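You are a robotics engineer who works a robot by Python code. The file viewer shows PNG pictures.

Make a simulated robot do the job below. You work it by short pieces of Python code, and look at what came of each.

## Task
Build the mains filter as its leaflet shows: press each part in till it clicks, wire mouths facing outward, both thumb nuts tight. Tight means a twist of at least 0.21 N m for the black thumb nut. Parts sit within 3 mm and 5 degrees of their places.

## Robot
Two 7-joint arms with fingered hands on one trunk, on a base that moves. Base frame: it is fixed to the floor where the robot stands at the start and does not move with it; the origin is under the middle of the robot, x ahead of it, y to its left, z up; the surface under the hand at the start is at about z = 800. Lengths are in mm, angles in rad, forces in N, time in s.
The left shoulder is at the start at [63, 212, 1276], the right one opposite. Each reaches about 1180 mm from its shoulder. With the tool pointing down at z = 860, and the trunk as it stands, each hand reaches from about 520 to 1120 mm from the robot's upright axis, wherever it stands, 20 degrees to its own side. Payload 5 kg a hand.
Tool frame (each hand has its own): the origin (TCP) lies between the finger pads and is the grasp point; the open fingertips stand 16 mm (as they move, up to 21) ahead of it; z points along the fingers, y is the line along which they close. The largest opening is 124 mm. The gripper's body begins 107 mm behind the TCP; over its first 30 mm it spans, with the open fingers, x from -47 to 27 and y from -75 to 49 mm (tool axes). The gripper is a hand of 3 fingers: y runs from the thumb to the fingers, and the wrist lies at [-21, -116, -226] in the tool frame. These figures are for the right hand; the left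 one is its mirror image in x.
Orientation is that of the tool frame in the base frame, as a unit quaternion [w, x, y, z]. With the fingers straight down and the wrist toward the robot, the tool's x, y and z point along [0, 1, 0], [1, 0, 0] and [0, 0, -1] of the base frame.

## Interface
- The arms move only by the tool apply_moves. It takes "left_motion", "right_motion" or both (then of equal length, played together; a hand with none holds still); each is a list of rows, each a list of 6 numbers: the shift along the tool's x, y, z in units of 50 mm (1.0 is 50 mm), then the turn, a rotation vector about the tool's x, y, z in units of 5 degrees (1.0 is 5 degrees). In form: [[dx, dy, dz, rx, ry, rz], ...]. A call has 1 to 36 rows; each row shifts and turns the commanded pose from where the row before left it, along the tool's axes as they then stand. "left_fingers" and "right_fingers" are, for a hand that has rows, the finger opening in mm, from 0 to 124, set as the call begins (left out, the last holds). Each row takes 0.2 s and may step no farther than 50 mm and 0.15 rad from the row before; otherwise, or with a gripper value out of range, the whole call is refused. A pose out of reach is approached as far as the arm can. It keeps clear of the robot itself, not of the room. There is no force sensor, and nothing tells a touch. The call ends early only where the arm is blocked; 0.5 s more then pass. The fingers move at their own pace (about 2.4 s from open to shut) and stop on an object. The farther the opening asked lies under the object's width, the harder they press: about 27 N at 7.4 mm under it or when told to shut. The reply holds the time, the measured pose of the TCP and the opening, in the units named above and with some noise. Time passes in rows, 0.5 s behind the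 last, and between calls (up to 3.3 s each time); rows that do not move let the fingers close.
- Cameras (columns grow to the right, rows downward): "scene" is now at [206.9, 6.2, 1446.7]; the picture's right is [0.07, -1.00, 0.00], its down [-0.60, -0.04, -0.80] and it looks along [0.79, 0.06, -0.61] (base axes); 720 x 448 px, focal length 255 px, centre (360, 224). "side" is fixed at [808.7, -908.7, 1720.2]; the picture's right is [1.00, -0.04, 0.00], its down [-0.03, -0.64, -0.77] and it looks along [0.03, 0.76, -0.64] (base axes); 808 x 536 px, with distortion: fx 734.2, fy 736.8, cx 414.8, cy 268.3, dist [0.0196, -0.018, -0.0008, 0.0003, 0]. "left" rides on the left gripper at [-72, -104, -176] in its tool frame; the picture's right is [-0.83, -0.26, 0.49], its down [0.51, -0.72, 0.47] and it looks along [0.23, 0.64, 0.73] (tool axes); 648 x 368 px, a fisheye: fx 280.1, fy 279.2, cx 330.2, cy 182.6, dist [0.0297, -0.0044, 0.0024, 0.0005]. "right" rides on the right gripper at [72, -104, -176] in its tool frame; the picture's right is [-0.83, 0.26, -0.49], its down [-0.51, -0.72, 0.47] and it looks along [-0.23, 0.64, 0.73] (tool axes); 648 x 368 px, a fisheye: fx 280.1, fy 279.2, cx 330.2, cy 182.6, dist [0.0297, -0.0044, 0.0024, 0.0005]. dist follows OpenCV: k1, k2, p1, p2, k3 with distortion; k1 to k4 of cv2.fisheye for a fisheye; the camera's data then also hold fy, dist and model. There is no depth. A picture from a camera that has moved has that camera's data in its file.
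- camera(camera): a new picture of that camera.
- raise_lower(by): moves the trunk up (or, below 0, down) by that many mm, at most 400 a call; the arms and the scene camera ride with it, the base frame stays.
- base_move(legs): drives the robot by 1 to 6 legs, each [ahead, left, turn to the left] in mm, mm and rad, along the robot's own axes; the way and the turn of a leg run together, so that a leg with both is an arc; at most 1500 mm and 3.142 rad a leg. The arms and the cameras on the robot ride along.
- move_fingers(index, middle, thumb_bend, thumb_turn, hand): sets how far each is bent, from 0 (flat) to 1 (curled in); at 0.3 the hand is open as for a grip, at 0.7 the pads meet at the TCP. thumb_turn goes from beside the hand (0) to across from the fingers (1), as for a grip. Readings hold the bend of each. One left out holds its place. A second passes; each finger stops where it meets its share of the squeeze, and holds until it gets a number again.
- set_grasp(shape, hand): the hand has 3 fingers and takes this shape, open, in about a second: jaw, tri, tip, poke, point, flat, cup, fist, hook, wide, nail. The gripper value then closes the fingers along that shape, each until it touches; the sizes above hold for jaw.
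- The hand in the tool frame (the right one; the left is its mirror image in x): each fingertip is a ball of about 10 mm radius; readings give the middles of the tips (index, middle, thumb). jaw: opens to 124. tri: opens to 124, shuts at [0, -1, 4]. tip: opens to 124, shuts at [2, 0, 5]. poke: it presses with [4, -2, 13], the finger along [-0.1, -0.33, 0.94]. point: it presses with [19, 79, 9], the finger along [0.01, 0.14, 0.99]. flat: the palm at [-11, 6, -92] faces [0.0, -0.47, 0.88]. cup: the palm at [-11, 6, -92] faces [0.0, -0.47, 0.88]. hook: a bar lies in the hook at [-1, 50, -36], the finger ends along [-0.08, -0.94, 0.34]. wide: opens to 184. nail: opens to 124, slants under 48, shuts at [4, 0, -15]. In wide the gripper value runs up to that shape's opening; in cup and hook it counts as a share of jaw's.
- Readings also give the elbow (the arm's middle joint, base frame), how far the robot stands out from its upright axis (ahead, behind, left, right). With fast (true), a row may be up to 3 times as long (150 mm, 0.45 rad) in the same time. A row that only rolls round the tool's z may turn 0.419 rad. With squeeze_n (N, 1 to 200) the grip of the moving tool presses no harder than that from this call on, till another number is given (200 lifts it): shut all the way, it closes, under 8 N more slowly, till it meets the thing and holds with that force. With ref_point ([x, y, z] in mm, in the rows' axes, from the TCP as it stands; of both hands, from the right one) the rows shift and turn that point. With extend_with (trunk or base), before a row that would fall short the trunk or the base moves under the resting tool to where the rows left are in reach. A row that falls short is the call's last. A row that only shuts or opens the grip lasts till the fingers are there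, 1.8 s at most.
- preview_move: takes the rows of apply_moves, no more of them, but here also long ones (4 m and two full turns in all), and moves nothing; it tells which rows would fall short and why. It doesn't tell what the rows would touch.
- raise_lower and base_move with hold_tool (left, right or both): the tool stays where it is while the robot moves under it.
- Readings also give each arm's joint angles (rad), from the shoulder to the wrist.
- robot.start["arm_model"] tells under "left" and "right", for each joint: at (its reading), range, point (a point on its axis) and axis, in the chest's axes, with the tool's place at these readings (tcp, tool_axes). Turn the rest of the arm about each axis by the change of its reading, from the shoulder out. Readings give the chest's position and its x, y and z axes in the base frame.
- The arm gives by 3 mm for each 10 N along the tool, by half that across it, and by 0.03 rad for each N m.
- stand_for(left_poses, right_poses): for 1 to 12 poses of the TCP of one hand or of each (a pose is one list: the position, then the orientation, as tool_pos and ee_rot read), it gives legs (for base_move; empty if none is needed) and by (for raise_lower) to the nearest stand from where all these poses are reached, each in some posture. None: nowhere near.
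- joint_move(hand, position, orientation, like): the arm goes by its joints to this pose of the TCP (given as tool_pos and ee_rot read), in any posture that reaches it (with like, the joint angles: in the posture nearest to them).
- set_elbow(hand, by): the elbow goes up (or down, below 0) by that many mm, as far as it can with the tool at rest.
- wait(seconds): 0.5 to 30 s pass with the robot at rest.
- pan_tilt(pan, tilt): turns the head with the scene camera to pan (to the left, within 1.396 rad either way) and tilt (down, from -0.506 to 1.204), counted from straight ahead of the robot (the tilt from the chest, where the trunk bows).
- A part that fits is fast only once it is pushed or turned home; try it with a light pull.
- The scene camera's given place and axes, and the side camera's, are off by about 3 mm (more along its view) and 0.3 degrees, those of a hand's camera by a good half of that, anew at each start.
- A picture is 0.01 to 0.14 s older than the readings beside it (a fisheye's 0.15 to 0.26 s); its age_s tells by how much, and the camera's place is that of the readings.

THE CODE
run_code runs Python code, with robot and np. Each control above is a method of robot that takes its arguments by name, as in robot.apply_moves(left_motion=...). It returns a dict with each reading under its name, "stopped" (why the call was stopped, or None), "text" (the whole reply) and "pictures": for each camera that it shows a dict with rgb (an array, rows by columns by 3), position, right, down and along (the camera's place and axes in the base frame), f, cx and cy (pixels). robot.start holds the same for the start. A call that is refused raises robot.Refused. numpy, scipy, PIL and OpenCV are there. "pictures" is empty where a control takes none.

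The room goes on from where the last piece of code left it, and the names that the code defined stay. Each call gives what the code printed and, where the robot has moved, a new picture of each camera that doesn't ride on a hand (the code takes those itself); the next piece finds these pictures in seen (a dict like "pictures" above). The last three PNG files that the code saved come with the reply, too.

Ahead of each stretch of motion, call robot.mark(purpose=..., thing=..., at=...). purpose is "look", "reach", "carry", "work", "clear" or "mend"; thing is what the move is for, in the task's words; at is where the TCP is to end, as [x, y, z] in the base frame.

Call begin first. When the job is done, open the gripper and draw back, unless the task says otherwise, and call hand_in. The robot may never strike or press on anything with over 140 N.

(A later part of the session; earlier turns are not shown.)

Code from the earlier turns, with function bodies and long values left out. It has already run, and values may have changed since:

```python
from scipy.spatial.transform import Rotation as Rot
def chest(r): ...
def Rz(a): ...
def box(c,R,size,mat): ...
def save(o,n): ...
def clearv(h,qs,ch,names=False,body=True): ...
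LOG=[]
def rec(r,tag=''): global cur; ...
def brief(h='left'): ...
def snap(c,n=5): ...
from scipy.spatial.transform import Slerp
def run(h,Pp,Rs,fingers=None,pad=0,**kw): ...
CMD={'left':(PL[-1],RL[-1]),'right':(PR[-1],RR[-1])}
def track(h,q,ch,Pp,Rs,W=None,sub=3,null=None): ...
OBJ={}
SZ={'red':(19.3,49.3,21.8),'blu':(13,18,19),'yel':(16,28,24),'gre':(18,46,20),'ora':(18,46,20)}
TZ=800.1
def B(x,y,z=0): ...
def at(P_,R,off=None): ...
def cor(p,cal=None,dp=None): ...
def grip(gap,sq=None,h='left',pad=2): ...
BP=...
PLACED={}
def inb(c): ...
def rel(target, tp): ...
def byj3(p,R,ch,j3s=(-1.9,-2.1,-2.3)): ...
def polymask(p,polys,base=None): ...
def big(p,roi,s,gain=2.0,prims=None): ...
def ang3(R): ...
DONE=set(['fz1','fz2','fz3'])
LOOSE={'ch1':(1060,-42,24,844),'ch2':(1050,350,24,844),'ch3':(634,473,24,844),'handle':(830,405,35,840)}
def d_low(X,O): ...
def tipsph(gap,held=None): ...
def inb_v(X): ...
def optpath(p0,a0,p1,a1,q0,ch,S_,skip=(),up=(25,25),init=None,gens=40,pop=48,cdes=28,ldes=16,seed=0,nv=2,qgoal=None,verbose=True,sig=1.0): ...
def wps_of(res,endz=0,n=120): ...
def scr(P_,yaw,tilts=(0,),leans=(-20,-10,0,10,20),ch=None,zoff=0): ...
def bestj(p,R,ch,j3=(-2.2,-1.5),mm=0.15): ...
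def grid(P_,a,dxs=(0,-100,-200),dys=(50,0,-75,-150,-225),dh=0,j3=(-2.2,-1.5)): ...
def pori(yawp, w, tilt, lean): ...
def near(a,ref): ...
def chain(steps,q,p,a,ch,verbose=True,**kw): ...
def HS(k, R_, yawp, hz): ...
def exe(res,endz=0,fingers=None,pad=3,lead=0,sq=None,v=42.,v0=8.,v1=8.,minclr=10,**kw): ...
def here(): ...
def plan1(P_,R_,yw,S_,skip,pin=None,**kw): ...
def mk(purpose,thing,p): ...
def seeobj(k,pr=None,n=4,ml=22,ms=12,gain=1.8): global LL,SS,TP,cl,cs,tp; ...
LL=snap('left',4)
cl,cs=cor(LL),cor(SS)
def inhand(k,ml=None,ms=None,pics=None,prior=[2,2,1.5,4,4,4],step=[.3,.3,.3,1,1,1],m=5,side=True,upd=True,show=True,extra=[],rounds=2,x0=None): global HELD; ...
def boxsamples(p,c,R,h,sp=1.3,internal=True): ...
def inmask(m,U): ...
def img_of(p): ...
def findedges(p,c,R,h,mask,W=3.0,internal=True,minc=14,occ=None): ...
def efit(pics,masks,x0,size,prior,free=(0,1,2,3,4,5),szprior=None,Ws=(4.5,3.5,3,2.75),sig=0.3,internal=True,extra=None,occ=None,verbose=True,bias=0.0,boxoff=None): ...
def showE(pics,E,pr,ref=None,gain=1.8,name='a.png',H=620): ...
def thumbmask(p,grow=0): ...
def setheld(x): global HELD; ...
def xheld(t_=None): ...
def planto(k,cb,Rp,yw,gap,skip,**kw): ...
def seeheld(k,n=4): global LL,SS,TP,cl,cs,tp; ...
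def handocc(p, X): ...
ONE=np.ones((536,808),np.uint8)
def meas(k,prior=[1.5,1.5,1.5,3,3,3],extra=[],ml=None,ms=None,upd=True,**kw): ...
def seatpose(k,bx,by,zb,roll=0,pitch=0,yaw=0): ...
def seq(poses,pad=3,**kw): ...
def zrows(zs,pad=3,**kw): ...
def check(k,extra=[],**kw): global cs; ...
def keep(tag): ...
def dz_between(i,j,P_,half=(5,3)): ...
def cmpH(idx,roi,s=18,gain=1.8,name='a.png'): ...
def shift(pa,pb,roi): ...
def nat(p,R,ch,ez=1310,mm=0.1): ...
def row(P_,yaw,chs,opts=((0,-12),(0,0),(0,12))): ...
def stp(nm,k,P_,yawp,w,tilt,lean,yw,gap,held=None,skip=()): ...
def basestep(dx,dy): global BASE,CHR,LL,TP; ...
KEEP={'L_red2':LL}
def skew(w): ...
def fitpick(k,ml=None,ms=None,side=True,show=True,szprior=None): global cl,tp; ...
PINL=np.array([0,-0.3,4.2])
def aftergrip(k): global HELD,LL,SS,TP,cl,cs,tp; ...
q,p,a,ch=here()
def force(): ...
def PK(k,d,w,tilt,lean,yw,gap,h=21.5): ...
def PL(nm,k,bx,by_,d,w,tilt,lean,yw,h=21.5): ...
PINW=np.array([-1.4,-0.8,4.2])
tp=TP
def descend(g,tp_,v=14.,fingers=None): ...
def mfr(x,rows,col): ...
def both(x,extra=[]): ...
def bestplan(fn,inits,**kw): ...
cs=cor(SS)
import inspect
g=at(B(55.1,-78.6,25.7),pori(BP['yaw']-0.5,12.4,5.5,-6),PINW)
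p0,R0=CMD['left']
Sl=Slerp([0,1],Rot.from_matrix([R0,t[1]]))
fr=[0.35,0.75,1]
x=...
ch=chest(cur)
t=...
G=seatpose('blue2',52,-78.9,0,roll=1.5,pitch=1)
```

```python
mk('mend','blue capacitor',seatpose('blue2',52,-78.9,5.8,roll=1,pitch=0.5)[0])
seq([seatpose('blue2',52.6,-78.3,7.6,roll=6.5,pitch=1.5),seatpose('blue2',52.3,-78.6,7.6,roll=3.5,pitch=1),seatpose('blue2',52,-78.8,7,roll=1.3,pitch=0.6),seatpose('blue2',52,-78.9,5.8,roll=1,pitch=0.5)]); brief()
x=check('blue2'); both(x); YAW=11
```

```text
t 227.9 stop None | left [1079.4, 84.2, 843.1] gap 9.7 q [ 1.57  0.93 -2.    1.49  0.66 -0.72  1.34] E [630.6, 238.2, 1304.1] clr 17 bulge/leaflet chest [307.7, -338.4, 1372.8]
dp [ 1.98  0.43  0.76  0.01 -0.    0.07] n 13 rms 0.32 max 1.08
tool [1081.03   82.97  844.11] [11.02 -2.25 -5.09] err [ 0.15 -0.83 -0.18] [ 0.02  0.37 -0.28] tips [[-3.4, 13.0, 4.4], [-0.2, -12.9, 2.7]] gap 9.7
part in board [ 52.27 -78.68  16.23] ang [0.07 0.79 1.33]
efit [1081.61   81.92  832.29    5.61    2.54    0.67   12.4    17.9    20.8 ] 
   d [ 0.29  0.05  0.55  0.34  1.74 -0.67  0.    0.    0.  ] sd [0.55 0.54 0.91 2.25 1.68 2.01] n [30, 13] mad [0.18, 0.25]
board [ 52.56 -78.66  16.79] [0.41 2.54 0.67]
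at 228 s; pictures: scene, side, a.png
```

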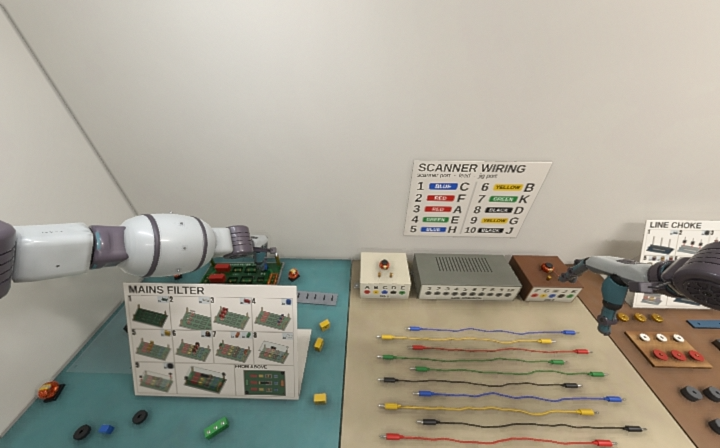

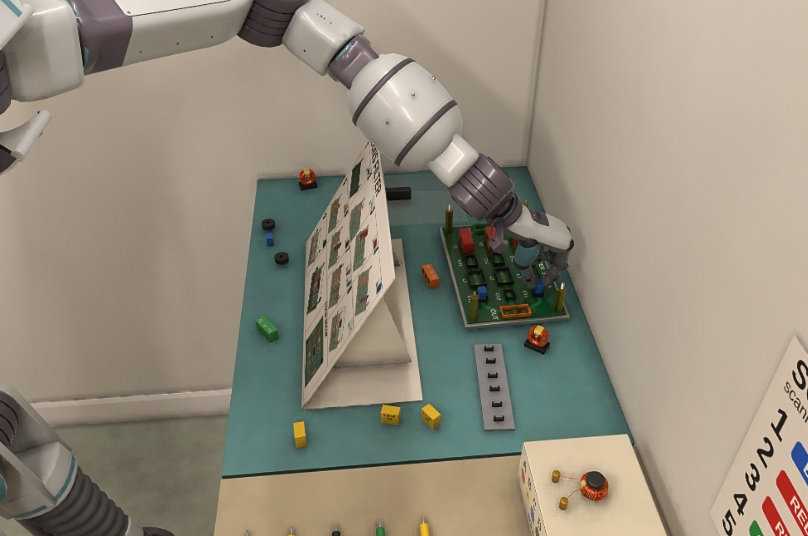

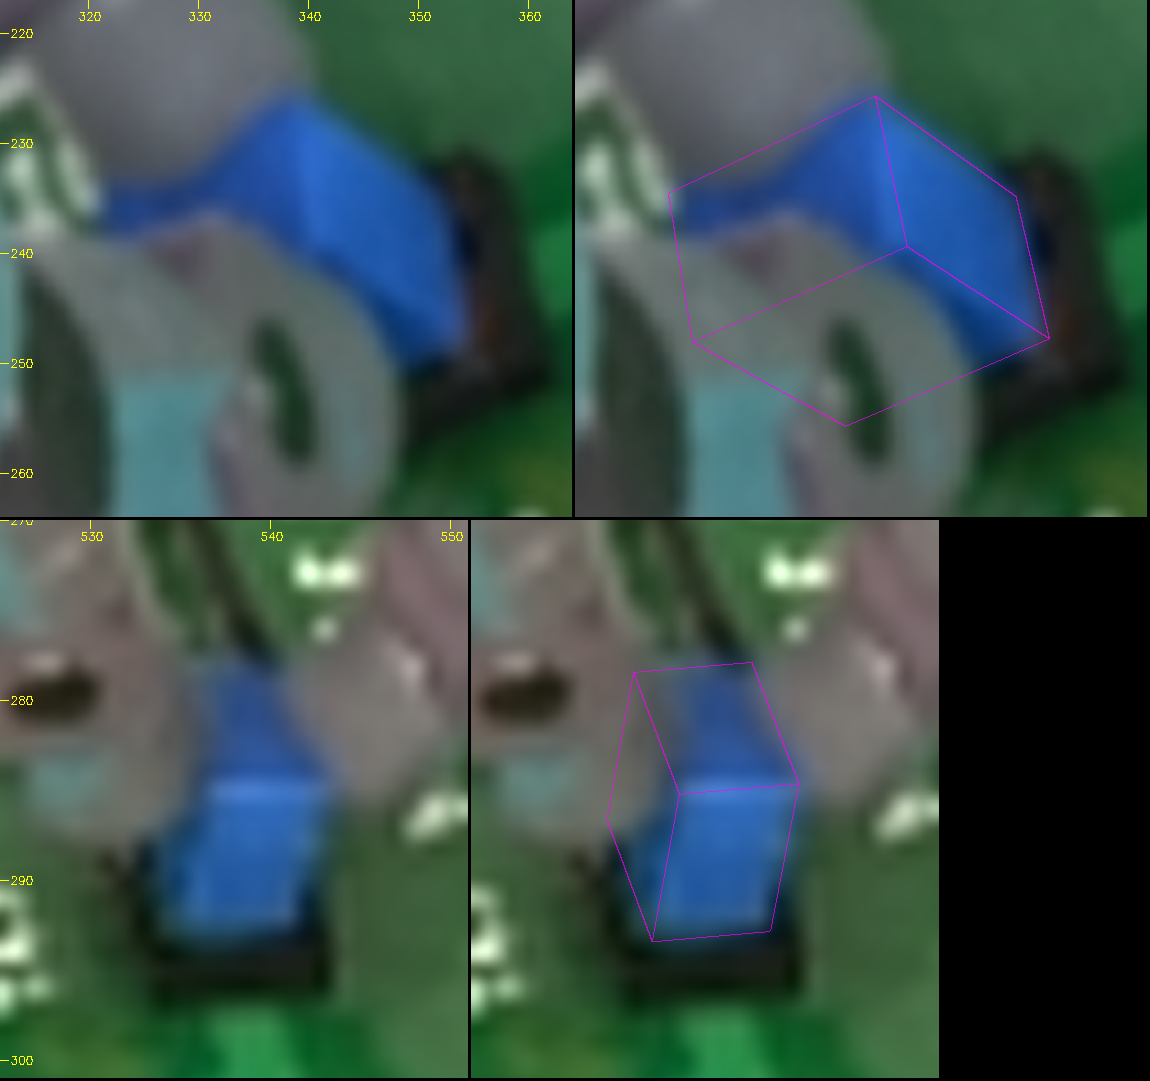

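```python
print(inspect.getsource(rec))
for nm_ in ('LOG','RECS','HISTR'):
    if nm_ in globals(): print(nm_,len(globals()[nm_]))
for e in LOG[-34:]:
    r=e[1] if isinstance(e,tuple) else e
    try: print(r.get('time',r.get('t')),np.round(r['left_tool_pos'],1),r['left_fingertips'][::2],r['left_finger_gap'])
    except Exception as ex: print(type(e),ex, list(r.keys())[:30]); break
```

```text
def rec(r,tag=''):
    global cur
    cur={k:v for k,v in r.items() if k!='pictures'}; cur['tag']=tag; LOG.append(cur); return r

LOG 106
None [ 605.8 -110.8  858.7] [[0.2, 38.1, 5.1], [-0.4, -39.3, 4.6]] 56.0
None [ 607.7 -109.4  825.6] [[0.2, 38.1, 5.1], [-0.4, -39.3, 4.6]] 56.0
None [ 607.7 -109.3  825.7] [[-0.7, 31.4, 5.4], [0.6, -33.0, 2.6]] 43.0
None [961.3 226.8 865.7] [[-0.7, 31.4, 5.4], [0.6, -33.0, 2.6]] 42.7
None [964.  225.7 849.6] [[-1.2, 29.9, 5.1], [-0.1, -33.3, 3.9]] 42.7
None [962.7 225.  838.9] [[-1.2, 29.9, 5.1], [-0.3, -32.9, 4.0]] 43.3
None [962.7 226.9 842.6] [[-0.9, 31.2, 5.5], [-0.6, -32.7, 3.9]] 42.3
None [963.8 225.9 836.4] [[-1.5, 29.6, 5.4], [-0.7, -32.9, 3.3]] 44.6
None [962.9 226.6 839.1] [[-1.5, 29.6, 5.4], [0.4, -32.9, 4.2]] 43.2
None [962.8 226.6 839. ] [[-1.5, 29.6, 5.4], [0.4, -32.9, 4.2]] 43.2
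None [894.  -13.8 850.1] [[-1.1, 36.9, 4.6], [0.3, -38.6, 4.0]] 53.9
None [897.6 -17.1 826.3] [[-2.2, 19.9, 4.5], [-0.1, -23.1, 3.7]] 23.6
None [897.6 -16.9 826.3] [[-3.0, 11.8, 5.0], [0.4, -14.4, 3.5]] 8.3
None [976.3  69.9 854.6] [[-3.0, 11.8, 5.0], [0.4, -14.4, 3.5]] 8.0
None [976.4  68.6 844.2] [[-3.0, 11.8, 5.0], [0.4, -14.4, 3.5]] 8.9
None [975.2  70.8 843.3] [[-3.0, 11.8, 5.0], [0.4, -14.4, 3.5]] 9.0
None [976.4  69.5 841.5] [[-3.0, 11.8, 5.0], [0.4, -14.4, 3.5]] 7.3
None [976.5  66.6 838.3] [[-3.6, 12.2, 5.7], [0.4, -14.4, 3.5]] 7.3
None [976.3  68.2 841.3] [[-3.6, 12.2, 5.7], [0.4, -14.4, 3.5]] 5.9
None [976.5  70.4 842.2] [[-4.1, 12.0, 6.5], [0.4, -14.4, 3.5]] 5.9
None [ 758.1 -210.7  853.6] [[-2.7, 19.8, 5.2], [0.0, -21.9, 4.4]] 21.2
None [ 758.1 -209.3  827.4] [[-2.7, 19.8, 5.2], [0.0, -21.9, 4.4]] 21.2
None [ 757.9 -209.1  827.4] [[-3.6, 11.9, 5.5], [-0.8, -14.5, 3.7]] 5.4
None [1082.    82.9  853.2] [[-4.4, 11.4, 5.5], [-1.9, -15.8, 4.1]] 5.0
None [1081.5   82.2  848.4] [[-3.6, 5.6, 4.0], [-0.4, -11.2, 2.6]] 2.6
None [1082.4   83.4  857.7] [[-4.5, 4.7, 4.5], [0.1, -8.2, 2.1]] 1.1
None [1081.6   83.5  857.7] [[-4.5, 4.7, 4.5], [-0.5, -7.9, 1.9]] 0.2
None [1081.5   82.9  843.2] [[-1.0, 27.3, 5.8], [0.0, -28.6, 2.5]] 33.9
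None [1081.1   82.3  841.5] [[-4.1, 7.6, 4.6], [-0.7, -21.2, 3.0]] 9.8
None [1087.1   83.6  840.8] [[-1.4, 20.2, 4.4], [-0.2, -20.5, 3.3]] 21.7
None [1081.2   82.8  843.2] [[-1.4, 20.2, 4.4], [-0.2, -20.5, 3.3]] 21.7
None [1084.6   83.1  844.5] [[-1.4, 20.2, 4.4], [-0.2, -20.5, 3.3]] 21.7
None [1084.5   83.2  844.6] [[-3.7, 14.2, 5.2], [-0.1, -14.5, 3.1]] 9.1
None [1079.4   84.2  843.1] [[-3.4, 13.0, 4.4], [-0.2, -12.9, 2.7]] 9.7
at 228 s; pictures: none, as the robot has not moved
```

```python
xm=(x[:6]+xheld())/2; setheld(np.r_[xm,SZ['blu']]); FREE=(tp[0]-CMD['left'][0])[2]
mk('work','blue capacitor',seatpose('blue2',52,-79,0)[0])
seq([seatpose('blue2',52,-79,z,roll=0.8,pitch=0.5) for z in (5,3.5,2,0.8)]); brief()
x=check('blue2'); both(x); print('force',force())
```

```text
held [-2.21 -0.26 11.95] board [ 52.42 -78.67  16.51] [0.24 1.66 1.  ]
t 229.4 stop None | left [1079.3, 83.9, 840.9] gap 10.2 q [ 1.56  0.94 -2.    1.48  0.65 -0.69  1.34] E [626.6, 238.1, 1301.6] clr 12 bulge/leaflet chest [307.9, -338.8, 1372.4]
dp [1.71 0.87 0.26 0.   0.   0.02] n 14 rms 0.26 max 0.82
tool [1080.78   82.96  841.39] [10.59 -2.67 -3.72] err [ 0.2  -0.64  2.44] [-0.23  0.04 -0.09] tips [[-3.4, 13.0, 4.4], [-0.2, -12.9, 2.7]] gap 10.2
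part in board [ 52.28 -78.95  13.82] ang [-0.24  0.34  0.45]
efit [1081.56   81.95  830.02    5.73    1.89    0.55   12.4    17.9    20.8 ] 
   d [0.21 0.33 0.7  0.77 1.55 0.11 0.   0.   0.  ] sd [0.62 0.57 1.01 2.28 1.84 2.04] n [31, 13] mad [0.2, 0.29]
board [ 52.52 -78.63  14.52] [0.53 1.89 0.55]
force 8.723180057578475
at 229 s; pictures: scene, side, a.png
```

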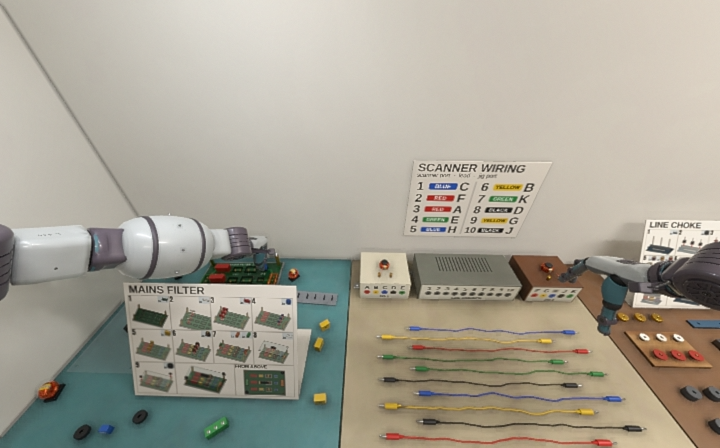

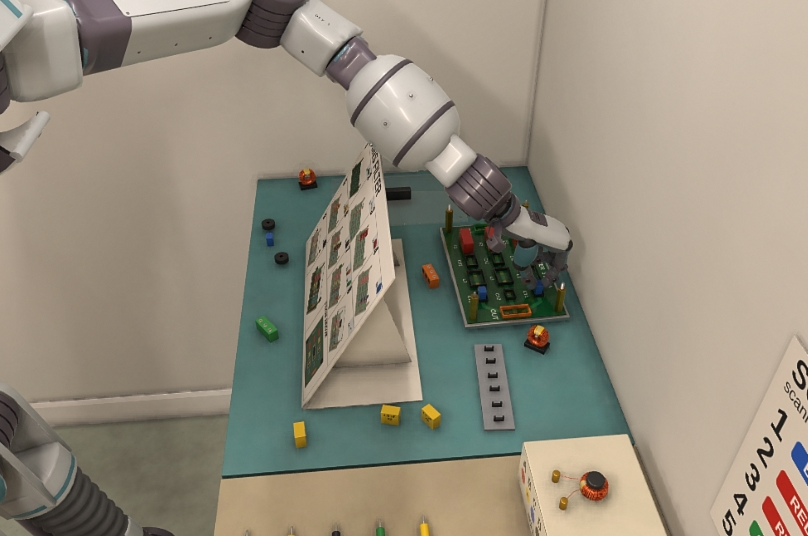

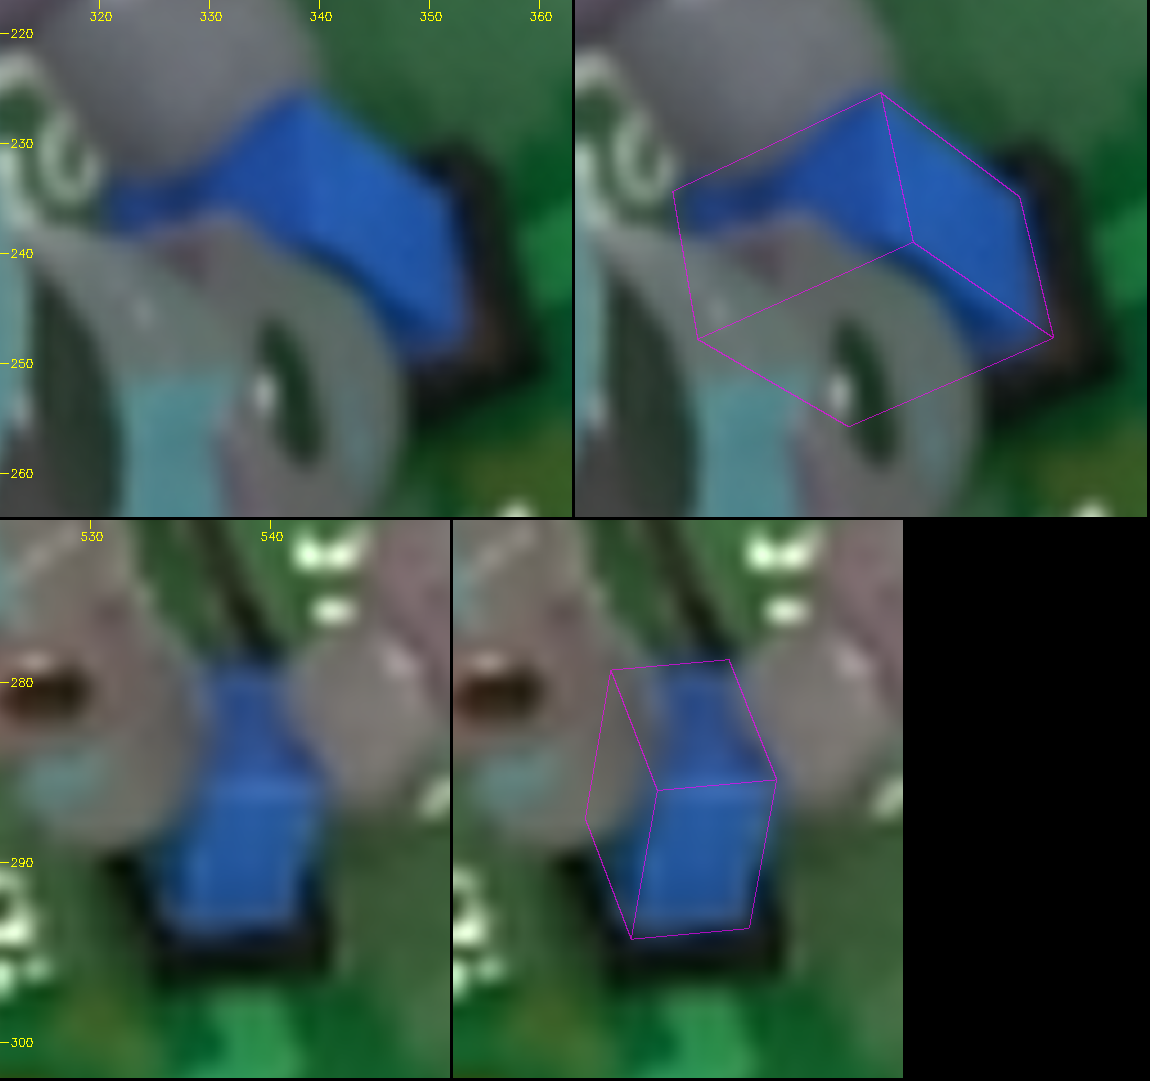

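```python
r=rec(robot.set_elbow(hand='left',by=45),'elbow'); cur['cmd']=CMD['left']; brief()
seeheld('blue2'); print('force',force())
```

```text
t 230.5 stop None | left [1080.7, 82.6, 839.8] gap 10.1 q [ 1.73  0.87 -2.27  1.49  0.64 -0.61  1.52] E [653.2, 223.2, 1345.2] clr 22 pip/Bwall chest [307.0, -338.1, 1372.1]
dp [ 1.57  0.91 -0.02  0.    0.    0.01] n 14 rms 0.26 max 0.80
tool [1080.75   82.91  840.55] [10.56 -2.7  -3.62] err [ 0.16 -0.69  1.6 ] [-0.25  0.    0.01] tips [[-3.3, 13.9, 3.9], [-0.2, -12.9, 2.7]] gap 10.1
part in board [ 52.24 -79.01  12.99] ang [-0.27  0.25  0.4 ]
force 5.932746266762858
at 230 s; pictures: scene, side
```

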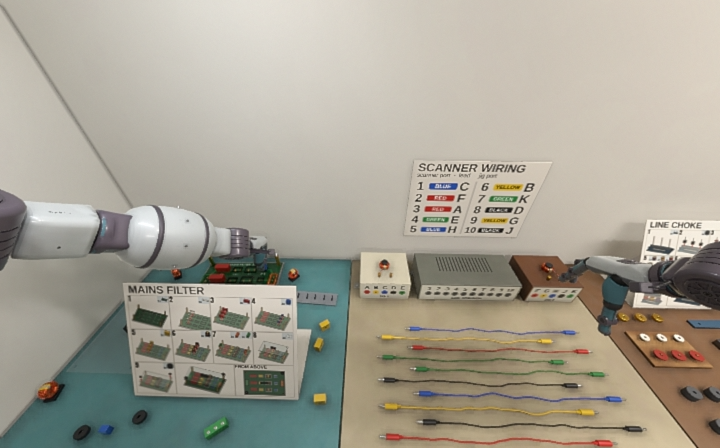

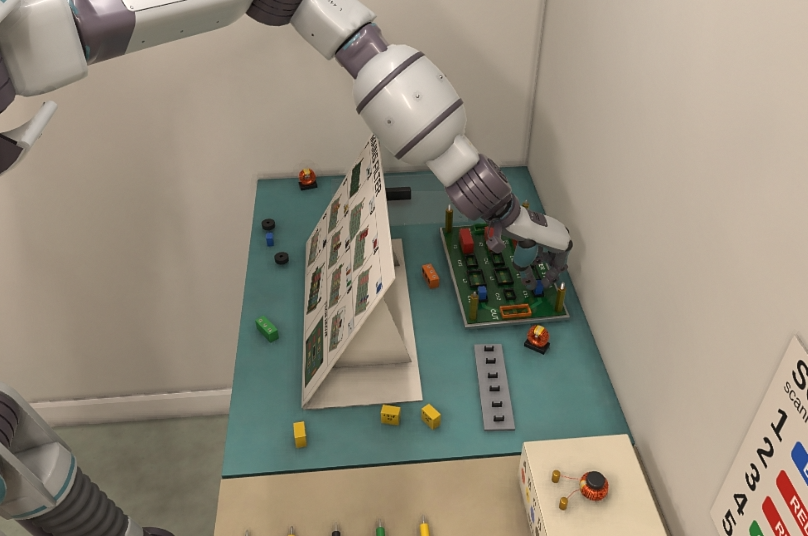

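```python
print(CMD['left'][0])
p0,R0=CMD['left']
run('left',[p0+[0,0,-z] for z in (2,4.5,7,9.3,10.8)],[R0]*5,pad=3); brief()
x=check('blue2'); both(x); print('force',force()); i0=keep('blue2 pressed')
```

```text
[1080.58   83.6   838.95]
t 232.1 stop None | left [1080.5, 83.7, 835.1] gap 10.2 q [ 1.64  0.91 -2.14  1.48  0.64 -0.65  1.44] E [642.7, 231.9, 1315.7] clr 18 bulge/leaflet chest [306.3, -339.2, 1372.9]
dp [ 2.41  1.95  0.52 -0.01  0.01  0.06] n 14 rms 0.29 max 0.93
tool [1080.5    82.8   835.47] [10.57 -2.77 -3.73] err [-0.08 -0.8   7.32] [-0.25 -0.07 -0.1 ] tips [[-3.3, 13.9, 3.9], [-0.2, -12.9, 2.7]] gap 10.2
part in board [ 52.   -79.07   7.91] ang [-0.26  0.36  0.35]
efit [1080.99   81.84  823.56    5.63    0.58    1.29   12.4    17.9    20.8 ] 
   d [-0.1   0.38  0.15  0.68  0.22  0.94  0.    0.    0.  ] sd [0.7  0.65 1.08 2.73 2.38 2.66] n [29, 12] mad [0.5, 0.39]
board [ 51.94 -78.69   8.06] [0.42 0.58 1.29]
force 25.015930690797937
at 232 s; pictures: scene, side, a.png
```

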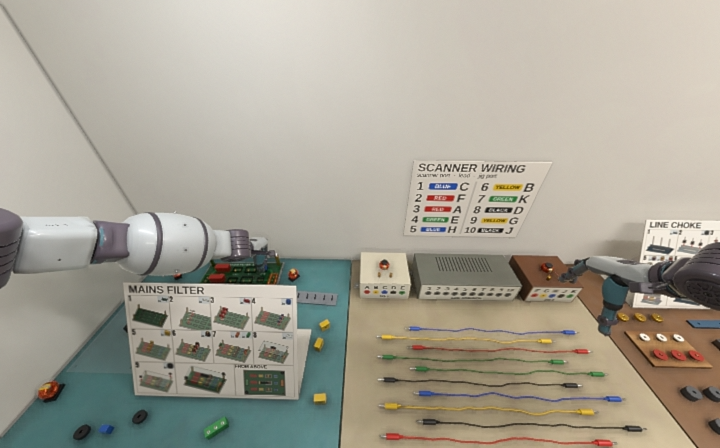

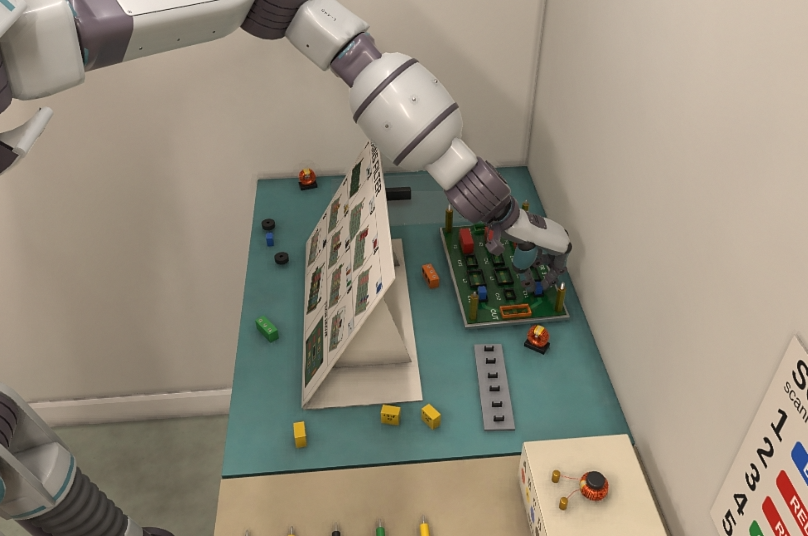

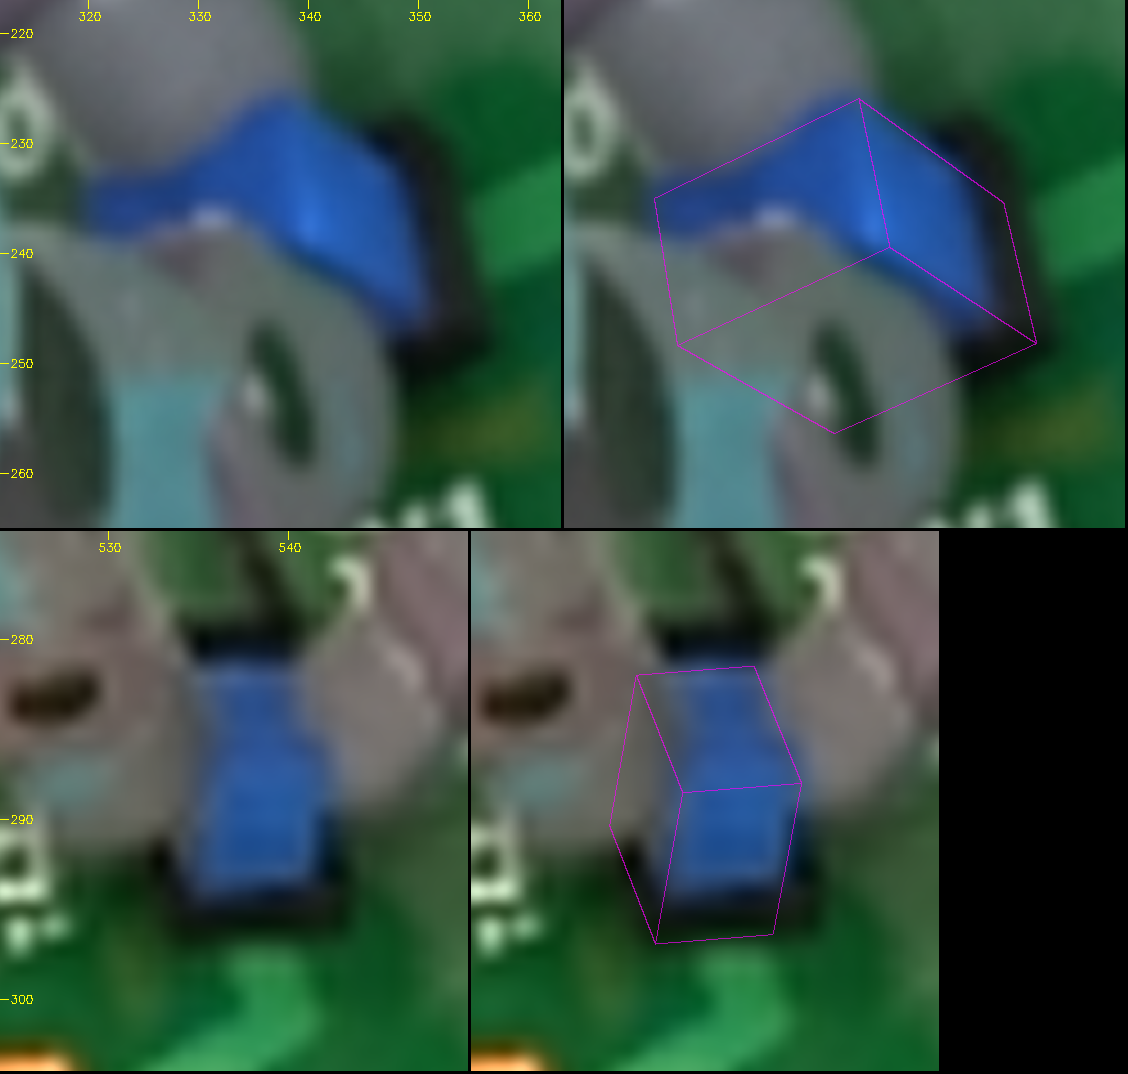

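```python
d=np.array([0,0,1.])
p0,R0=CMD['left']
run('left',[p0+[0,0,z] for z in (-1.5,-1.5,-1.5,1,4.5,7.5,9.2,9.8)],[R0]*8,pad=3); brief()
x=check('blue2'); print('force',force()); i1=keep('blue2 pulled')
print(dz_between(i0,i1,B(52,-79,20.8)))
cmpH([i0,i1],(526,274,550,300))
```

```text
t 234.4 stop None | left [1080.3, 83.9, 836.2] gap 9.1 q [ 1.64  0.91 -2.13  1.49  0.64 -0.65  1.43] E [642.2, 231.4, 1321.3] clr 18 bulge/leaflet chest [309.2, -338.4, 1372.1]
dp [ 0.99  1.34 -0.14 -0.01  0.01  0.  ] n 14 rms 0.27 max 0.84
tool [1080.67   83.14  837.08] [10.58 -2.48 -3.83] err [ 0.08 -0.46 -0.87] [-0.24  0.23 -0.2 ] tips [[-3.3, 13.9, 3.9], [0.5, -14.4, 3.5]] gap 9.1
part in board [ 52.13 -78.73   9.51] ang [-0.25  0.43  0.65]
efit [1080.85   81.98  824.81    5.63    0.73    1.14   12.4    17.9    20.8 ] 
   d [-0.34  0.16 -0.2   0.67  0.3   0.49  0.    0.    0.  ] sd [0.65 0.62 1.07 2.49 2.31 2.62] n [31, 14] mad [0.47, 0.2]
board [ 51.81 -78.54   9.31] [0.42 0.73 1.14]
force -2.301770903114478
[-0.    0.16]
at 234 s; pictures: scene, side, a.png
```

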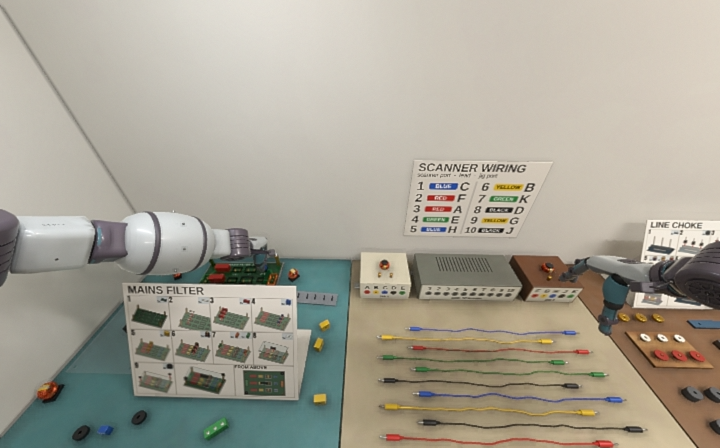

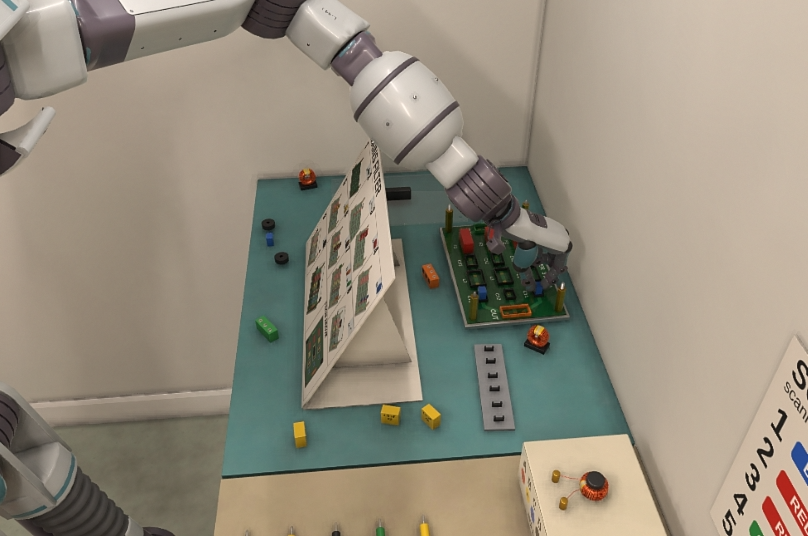

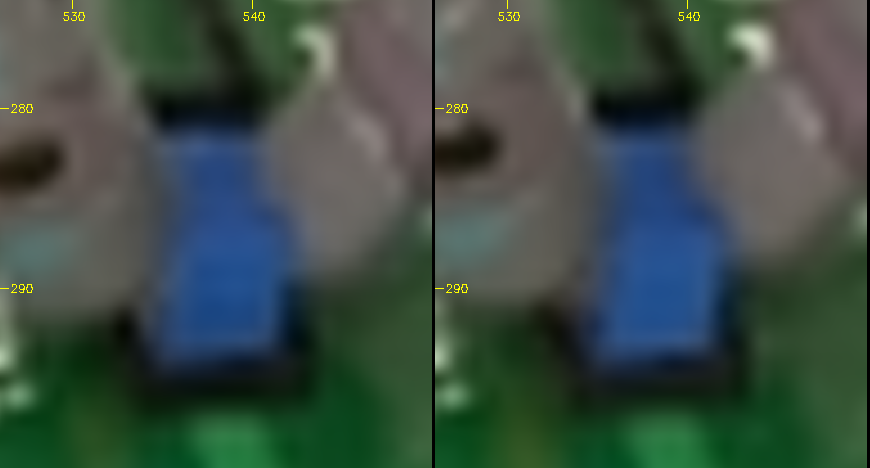

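```python
zrows([0.9]); brief()
x=check('blue2'); print('force',force()); i2=keep('blue2 pulled2')
print(dz_between(i0,i2,B(52,-79,20.8)))
cmpH([i0,i1,i2],(526,274,550,300))
```

```text
t 235.3 stop None | left [1080.4, 83.5, 836.3] gap 9.1 q [ 1.64  0.91 -2.13  1.49  0.64 -0.65  1.43] E [641.4, 233.8, 1317.9] clr 19 bulge/leaflet chest [309.0, -338.3, 1372.2]
dp [ 1.27  1.41 -0.1  -0.02  0.02  0.04] n 14 rms 0.28 max 0.85
tool [1080.97   82.97  837.22] [10.64 -2.46 -3.85] err [ 0.39 -0.63 -1.63] [-0.18  0.25 -0.22] tips [[-3.3, 13.9, 3.9], [0.5, -14.4, 3.5]] gap 9.1
part in board [ 52.42 -78.93   9.65] ang [-0.19  0.46  0.67]
efit [1080.9    81.79  824.98    5.65    1.33    1.62   12.4    17.9    20.8 ] 
   d [-0.59  0.15 -0.17  0.63  0.87  0.95  0.    0.    0.  ] sd [0.69 0.64 1.13 2.63 2.25 2.63] n [30, 13] mad [0.54, 0.41]
board [ 51.84 -78.72   9.48] [0.44 1.33 1.62]
force -4.84294056142744
[0.28 0.19]
at 235 s; pictures: scene, side, a.png
```

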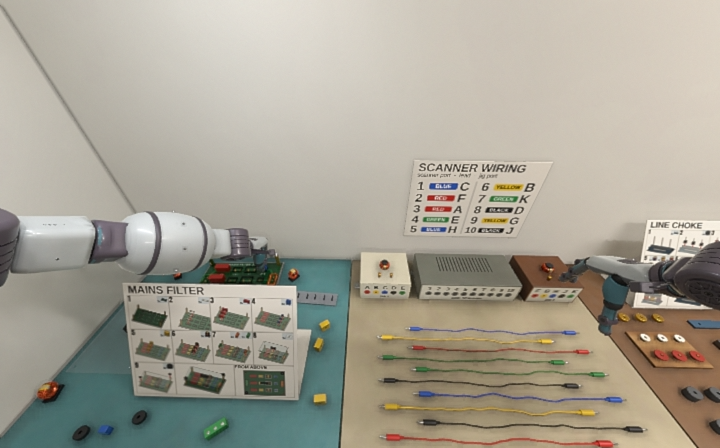

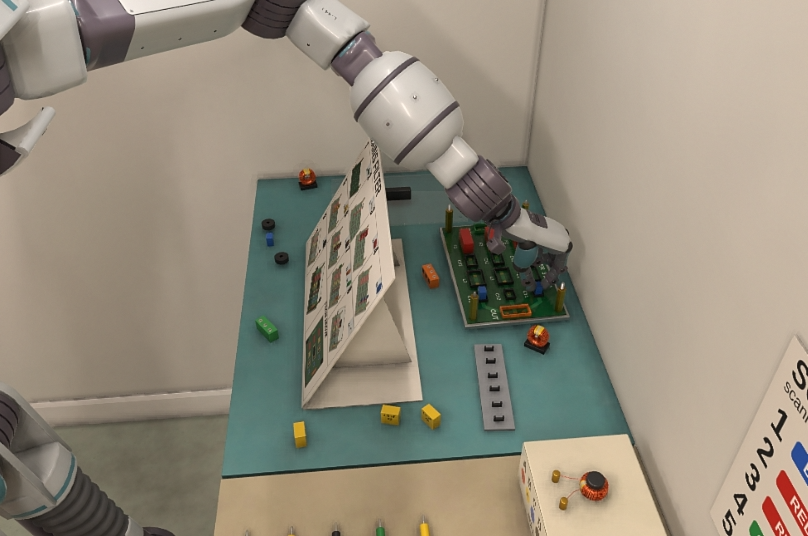

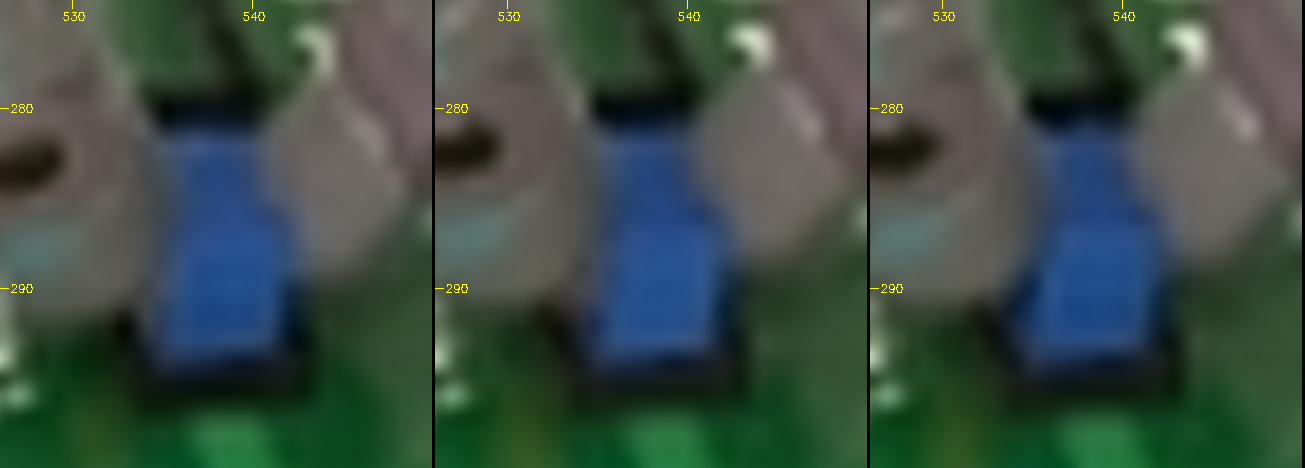

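```python
PLACED['CY1']=[box(B(52,-79,10),Rz(BP['yaw']),SZ['blu'],'blu')]; DONE.add('blue2'); OBJ['blue2']['c']=B(52,-79,10)
print(OBJ['blue3'],LOOSE)
```

```text
{'c': array([570.81, 265.96, 811.4 ]), 'yaw': np.float64(7.83779889810279), 'tz': np.float64(800.119063907149), 'sz': array([12.68, 18.59, 18.42])} {'ch1': (1060, -42, 24, 844), 'ch2': (1050, 350, 24, 844), 'ch3': (634, 473, 24, 844), 'handle': (830, 405, 35, 840)}
at 235 s; pictures: none, as the robot has not moved
```

```python
import time; t0=time.time()
YAW=10.6
for nm_,yw,yw2,d_ in (('neg',-79,-82,-90),('pos',101,98,90)):
    for ln in (0,):
        print(nm_,ln)
        out=chain([PK('blue3',d_,18,0,ln,yw,30,h=20),PL('CY2','blue3',0,-79,d_,18,0,ln,yw2,h=20)],*here(),gens=40)
print(time.time()-t0)
```

```text
neg 0
blue3      cost 1107 len 816 zmax 1116 | clr min 20 end 31 low 21 | margin 0.28 J6max -0.37 | qend [ 1.67  1.8  -2.25  1.75  2.29 -0.9  -1.95]
CY2        cost 852 len 780 zmax 1118 | clr min 25 end 31 low 21 | margin 0.32 J6max -0.90 | qend [ 1.43  0.89 -1.76  1.05  2.35 -1.01 -1.62]
pos 0
blue3      cost 1086 len 820 zmax 1110 | clr min 20 end 62 low 19 | margin 0.23 J6max -0.66 | qend [ 1.57  1.65 -2.28  2.19  0.62 -1.45  2.68]
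CY2        cost 819 len 715 zmax 974 | clr min 22 end 22 low 18 | margin 0.28 J6max -1.45 | qend [ 1.57  0.71 -1.98  1.34  1.13 -1.54  2.51]
38.27134609222412
at 235 s; pictures: none, as the robot has not moved
```

```python
k='blue3'; o=OBJ[k]
Rg=pori(o['yaw']-90,18,0,0); Pg=np.r_[o['c'][:2],TZ+19.8]
res=bestplan(lambda **kw:plan1(Pg,Rg,-79,tipsph(28),(k,'CY1'),pin=PINL,up=(22,26),gens=70,**kw),[None,[60,60,0,0,120,0,0,0,0,0,120,0,0,0]])
print(res['qs'][::5])
```

```text
cost 1103 len 814 zmax 1116 | clr min 20 end 31 low 28 | margin 0.31 J6max -0.35 | qend [ 1.66  1.8  -2.24  1.75  2.29 -0.89 -1.95]
cost 1133 len 815 zmax 1109 | clr min 20 end 31 low 30 | margin 0.29 J6max -0.46 | qend [ 1.71  1.8  -2.28  1.75  2.27 -0.91 -1.94]
[[1081.   84.  839.   11.   -3.   -4.]
 [1059.   92.  896.    8.   -6.   -5.]
 [ 986.  120.  979.   -3.  -15.   -8.]
 [ 900.  148. 1063.  -16.  -23.  -12.]
 [ 835.  165. 1110.  -25.  -22.  -13.]
 [ 780.  177. 1109.  -33.  -16.  -11.]
 [ 714.  199. 1052.  -46.   -8.   -8.]
 [ 636.  234.  954.  -63.   -3.   -3.]
 [ 580.  261.  870.  -76.   -0.   -0.]]
c [20. 21. 24. 31. 44. 40. 29. 27. 29. 35. 42. 35. 40. 33. 28. 27. 26. 27. 29. 33. 33. 26. 26. 33. 40. 46. 52. 57. 55. 48. 43. 38. 35. 33. 32. 31.]
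low [ -1.  21.  28.  38.  47.  64.  84. 102. 120. 142. 167. 183. 197. 212. 226. 239. 250. 259. 265. 270. 271. 269. 261. 245. 226. 204. 181. 156. 129. 101.  77.
  58.  44.  34.  28.   2.]
[[ 1.65  0.91 -2.13  1.49  0.64 -0.66  1.43]
 [ 1.75  1.08 -2.13  1.72  0.51 -0.7   1.39]
 [ 1.89  1.49 -2.13  2.06  0.29 -0.56  1.16]
 [ 1.8   1.81 -1.88  2.2   0.88 -0.36  0.36]
 [ 1.59  1.92 -1.64  2.19  1.71 -0.44 -0.5 ]
 [ 1.65  1.96 -1.81  2.07  2.1  -0.72 -1.16]
 [ 1.66  1.9  -2.06  1.87  2.22 -0.92 -1.7 ]
 [ 1.66  1.8  -2.24  1.75  2.29 -0.89 -1.95]]
at 235 s; pictures: none, as the robot has not moved
```

```python
mk('reach','blue capacitor',res['p1'])
exe(res,endz=26,fingers=28,lead=2); YAW=-79
seeobj(k)
```

```text
rows 22 minclr 21 pip/Bwall margin 0.31 dq 0.45 pred [ 1.57  1.82 -2.11  1.78  2.28 -0.92 -1.92]
t 242.0 stop None | left [571.5, 267.1, 850.8] gap 29.7 q [ 1.66  1.83 -2.18  1.78  2.24 -0.95 -1.9 ] E [230.6, 341.2, 1353.8] clr 32 bulge/Lwall chest [308.7, -338.7, 1372.2]
tool [571.39 267.15 852.5 ] [-78.51   0.18   0.13] err [0.52 1.48 0.6 ] tips [[-1.5, 23.9, 5.1], [0.1, -25.1, 3.9]] gap 29.7
at 242 s; pictures: scene, side, a.png, b.png
```

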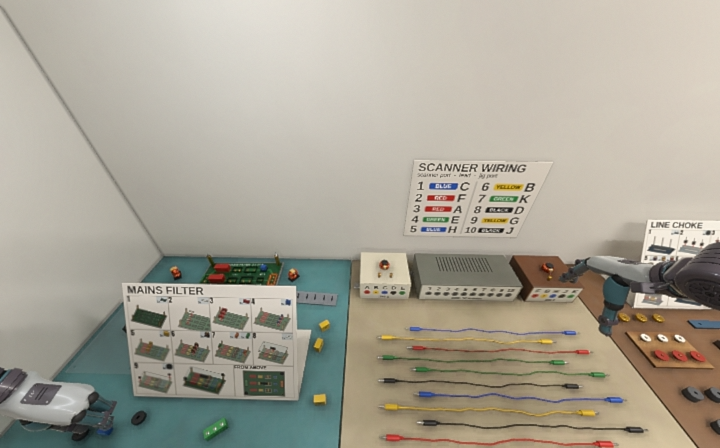

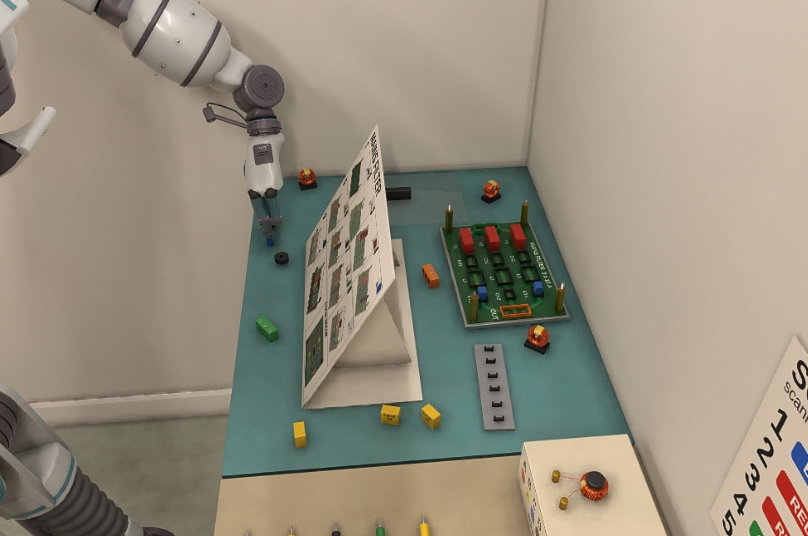

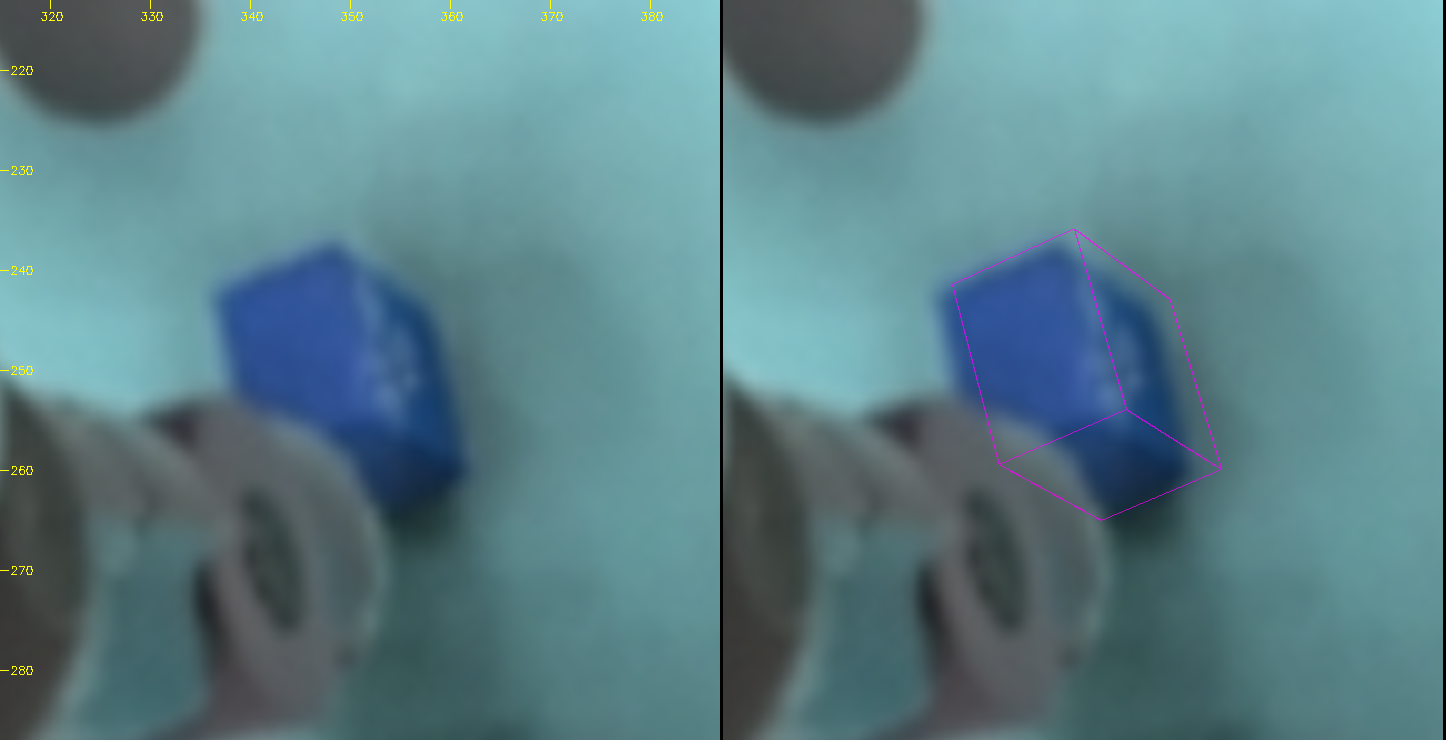

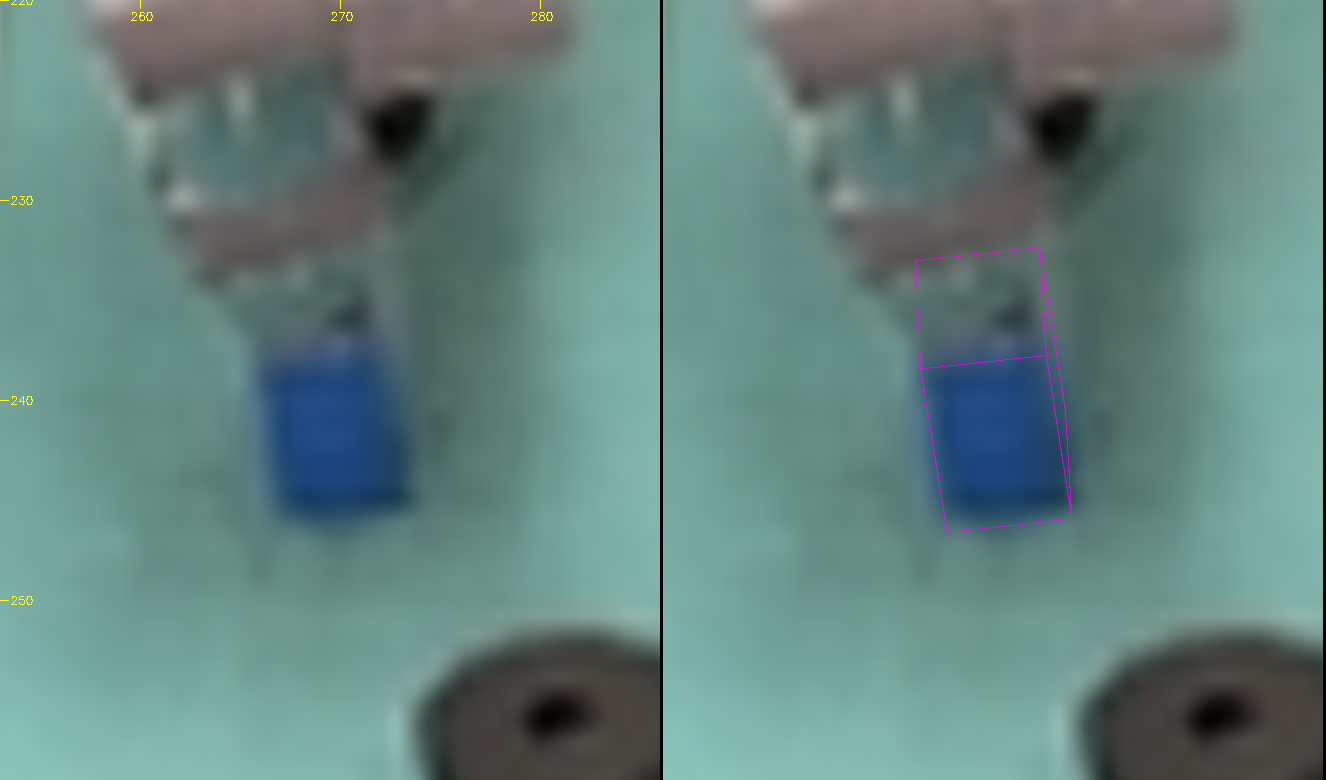

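```python
ml=polymask(LL,[[(300,250),(330,252),(338,251),(349,256),(354,264),(355,290),(300,290)]])
fitpick(k,ml=ml,szprior=[0.4,0.4,0.8])
KEEP['L_blue3']=snap('left',10); KEEP['S_blue3']=snap('side',10); KEEP['sc_blue3']=snap('scene',8)
p=cor(KEEP['L_blue3']); save(big(p,(0,0,648,368),2,gain=1.2),'b.png')
```

```text
Traceback (most recent call last):
  File "code205", line 2, in <module>
    fitpick(k,ml=ml,szprior=[0.4,0.4,0.8])
    ~~~~~~~^^^^^^^^^^^^^^^^^^^^^^^^^^^^^^^
  File "code141", line 8, in fitpick
    xh,Eh,sdh=efit([cl],[ml],xs[:6],s,[1.6,1.6,1.2,3,1,1],free=(0,1,2,3),verbose=False,szprior=szprior,Ws=(6,4.5,3.5,3,2.75))
              ~~~~^^^^^^^^^^^^^^^^^^^^^^^^^^^^^^^^^^^^^^^^^^^^^^^^^^^^^^^^^^^^^^^^^^^^^^^^^^^^^^^^^^^^^^^^^^^^^^^^^^^^^^^^^^^
  File "code120", line 48, in efit
    x0=np.r_[x0,size].astype(float); x=x0.copy(); fr=list(free)+([6,7,8] if szprior else []); pv=np.r_[prior,[szprior or 1]*3].astype(float); bo=np.zeros(3) if boxoff is None else np.array(boxoff)
                                                                                                 ~~~~~^^^^^^^^^^^^^^^^^^^^^^^^
ValueError: all the input arrays must have same number of dimensions, but the array at index 0 has 1 dimension(s) and the array at index 1 has 2 dimension(s)
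at 242 s; pictures: none, as the robot has not moved
```

```python
fitpick(k,ml=ml,szprior=0.6)
KEEP['L_blue3']=snap('left',10); KEEP['S_blue3']=snap('side',10); KEEP['sc_blue3']=snap('scene',8)
p=cor(KEEP['L_blue3']); save(big(p,(0,0,648,368),2,gain=1.2),'b.png')
```

```text
side [570.74 265.36 812.3    7.72] [0.58 0.94 1.92] hand [572.43 266.8  812.3    5.69] [0.48 0.52 1.07 1.73] n 41 [12.37 17.75 20.78]
tool corr [-1.69 -1.44 -0.  ] yaw 6.601019984590383
at 242 s; pictures: a.png, b.png
```

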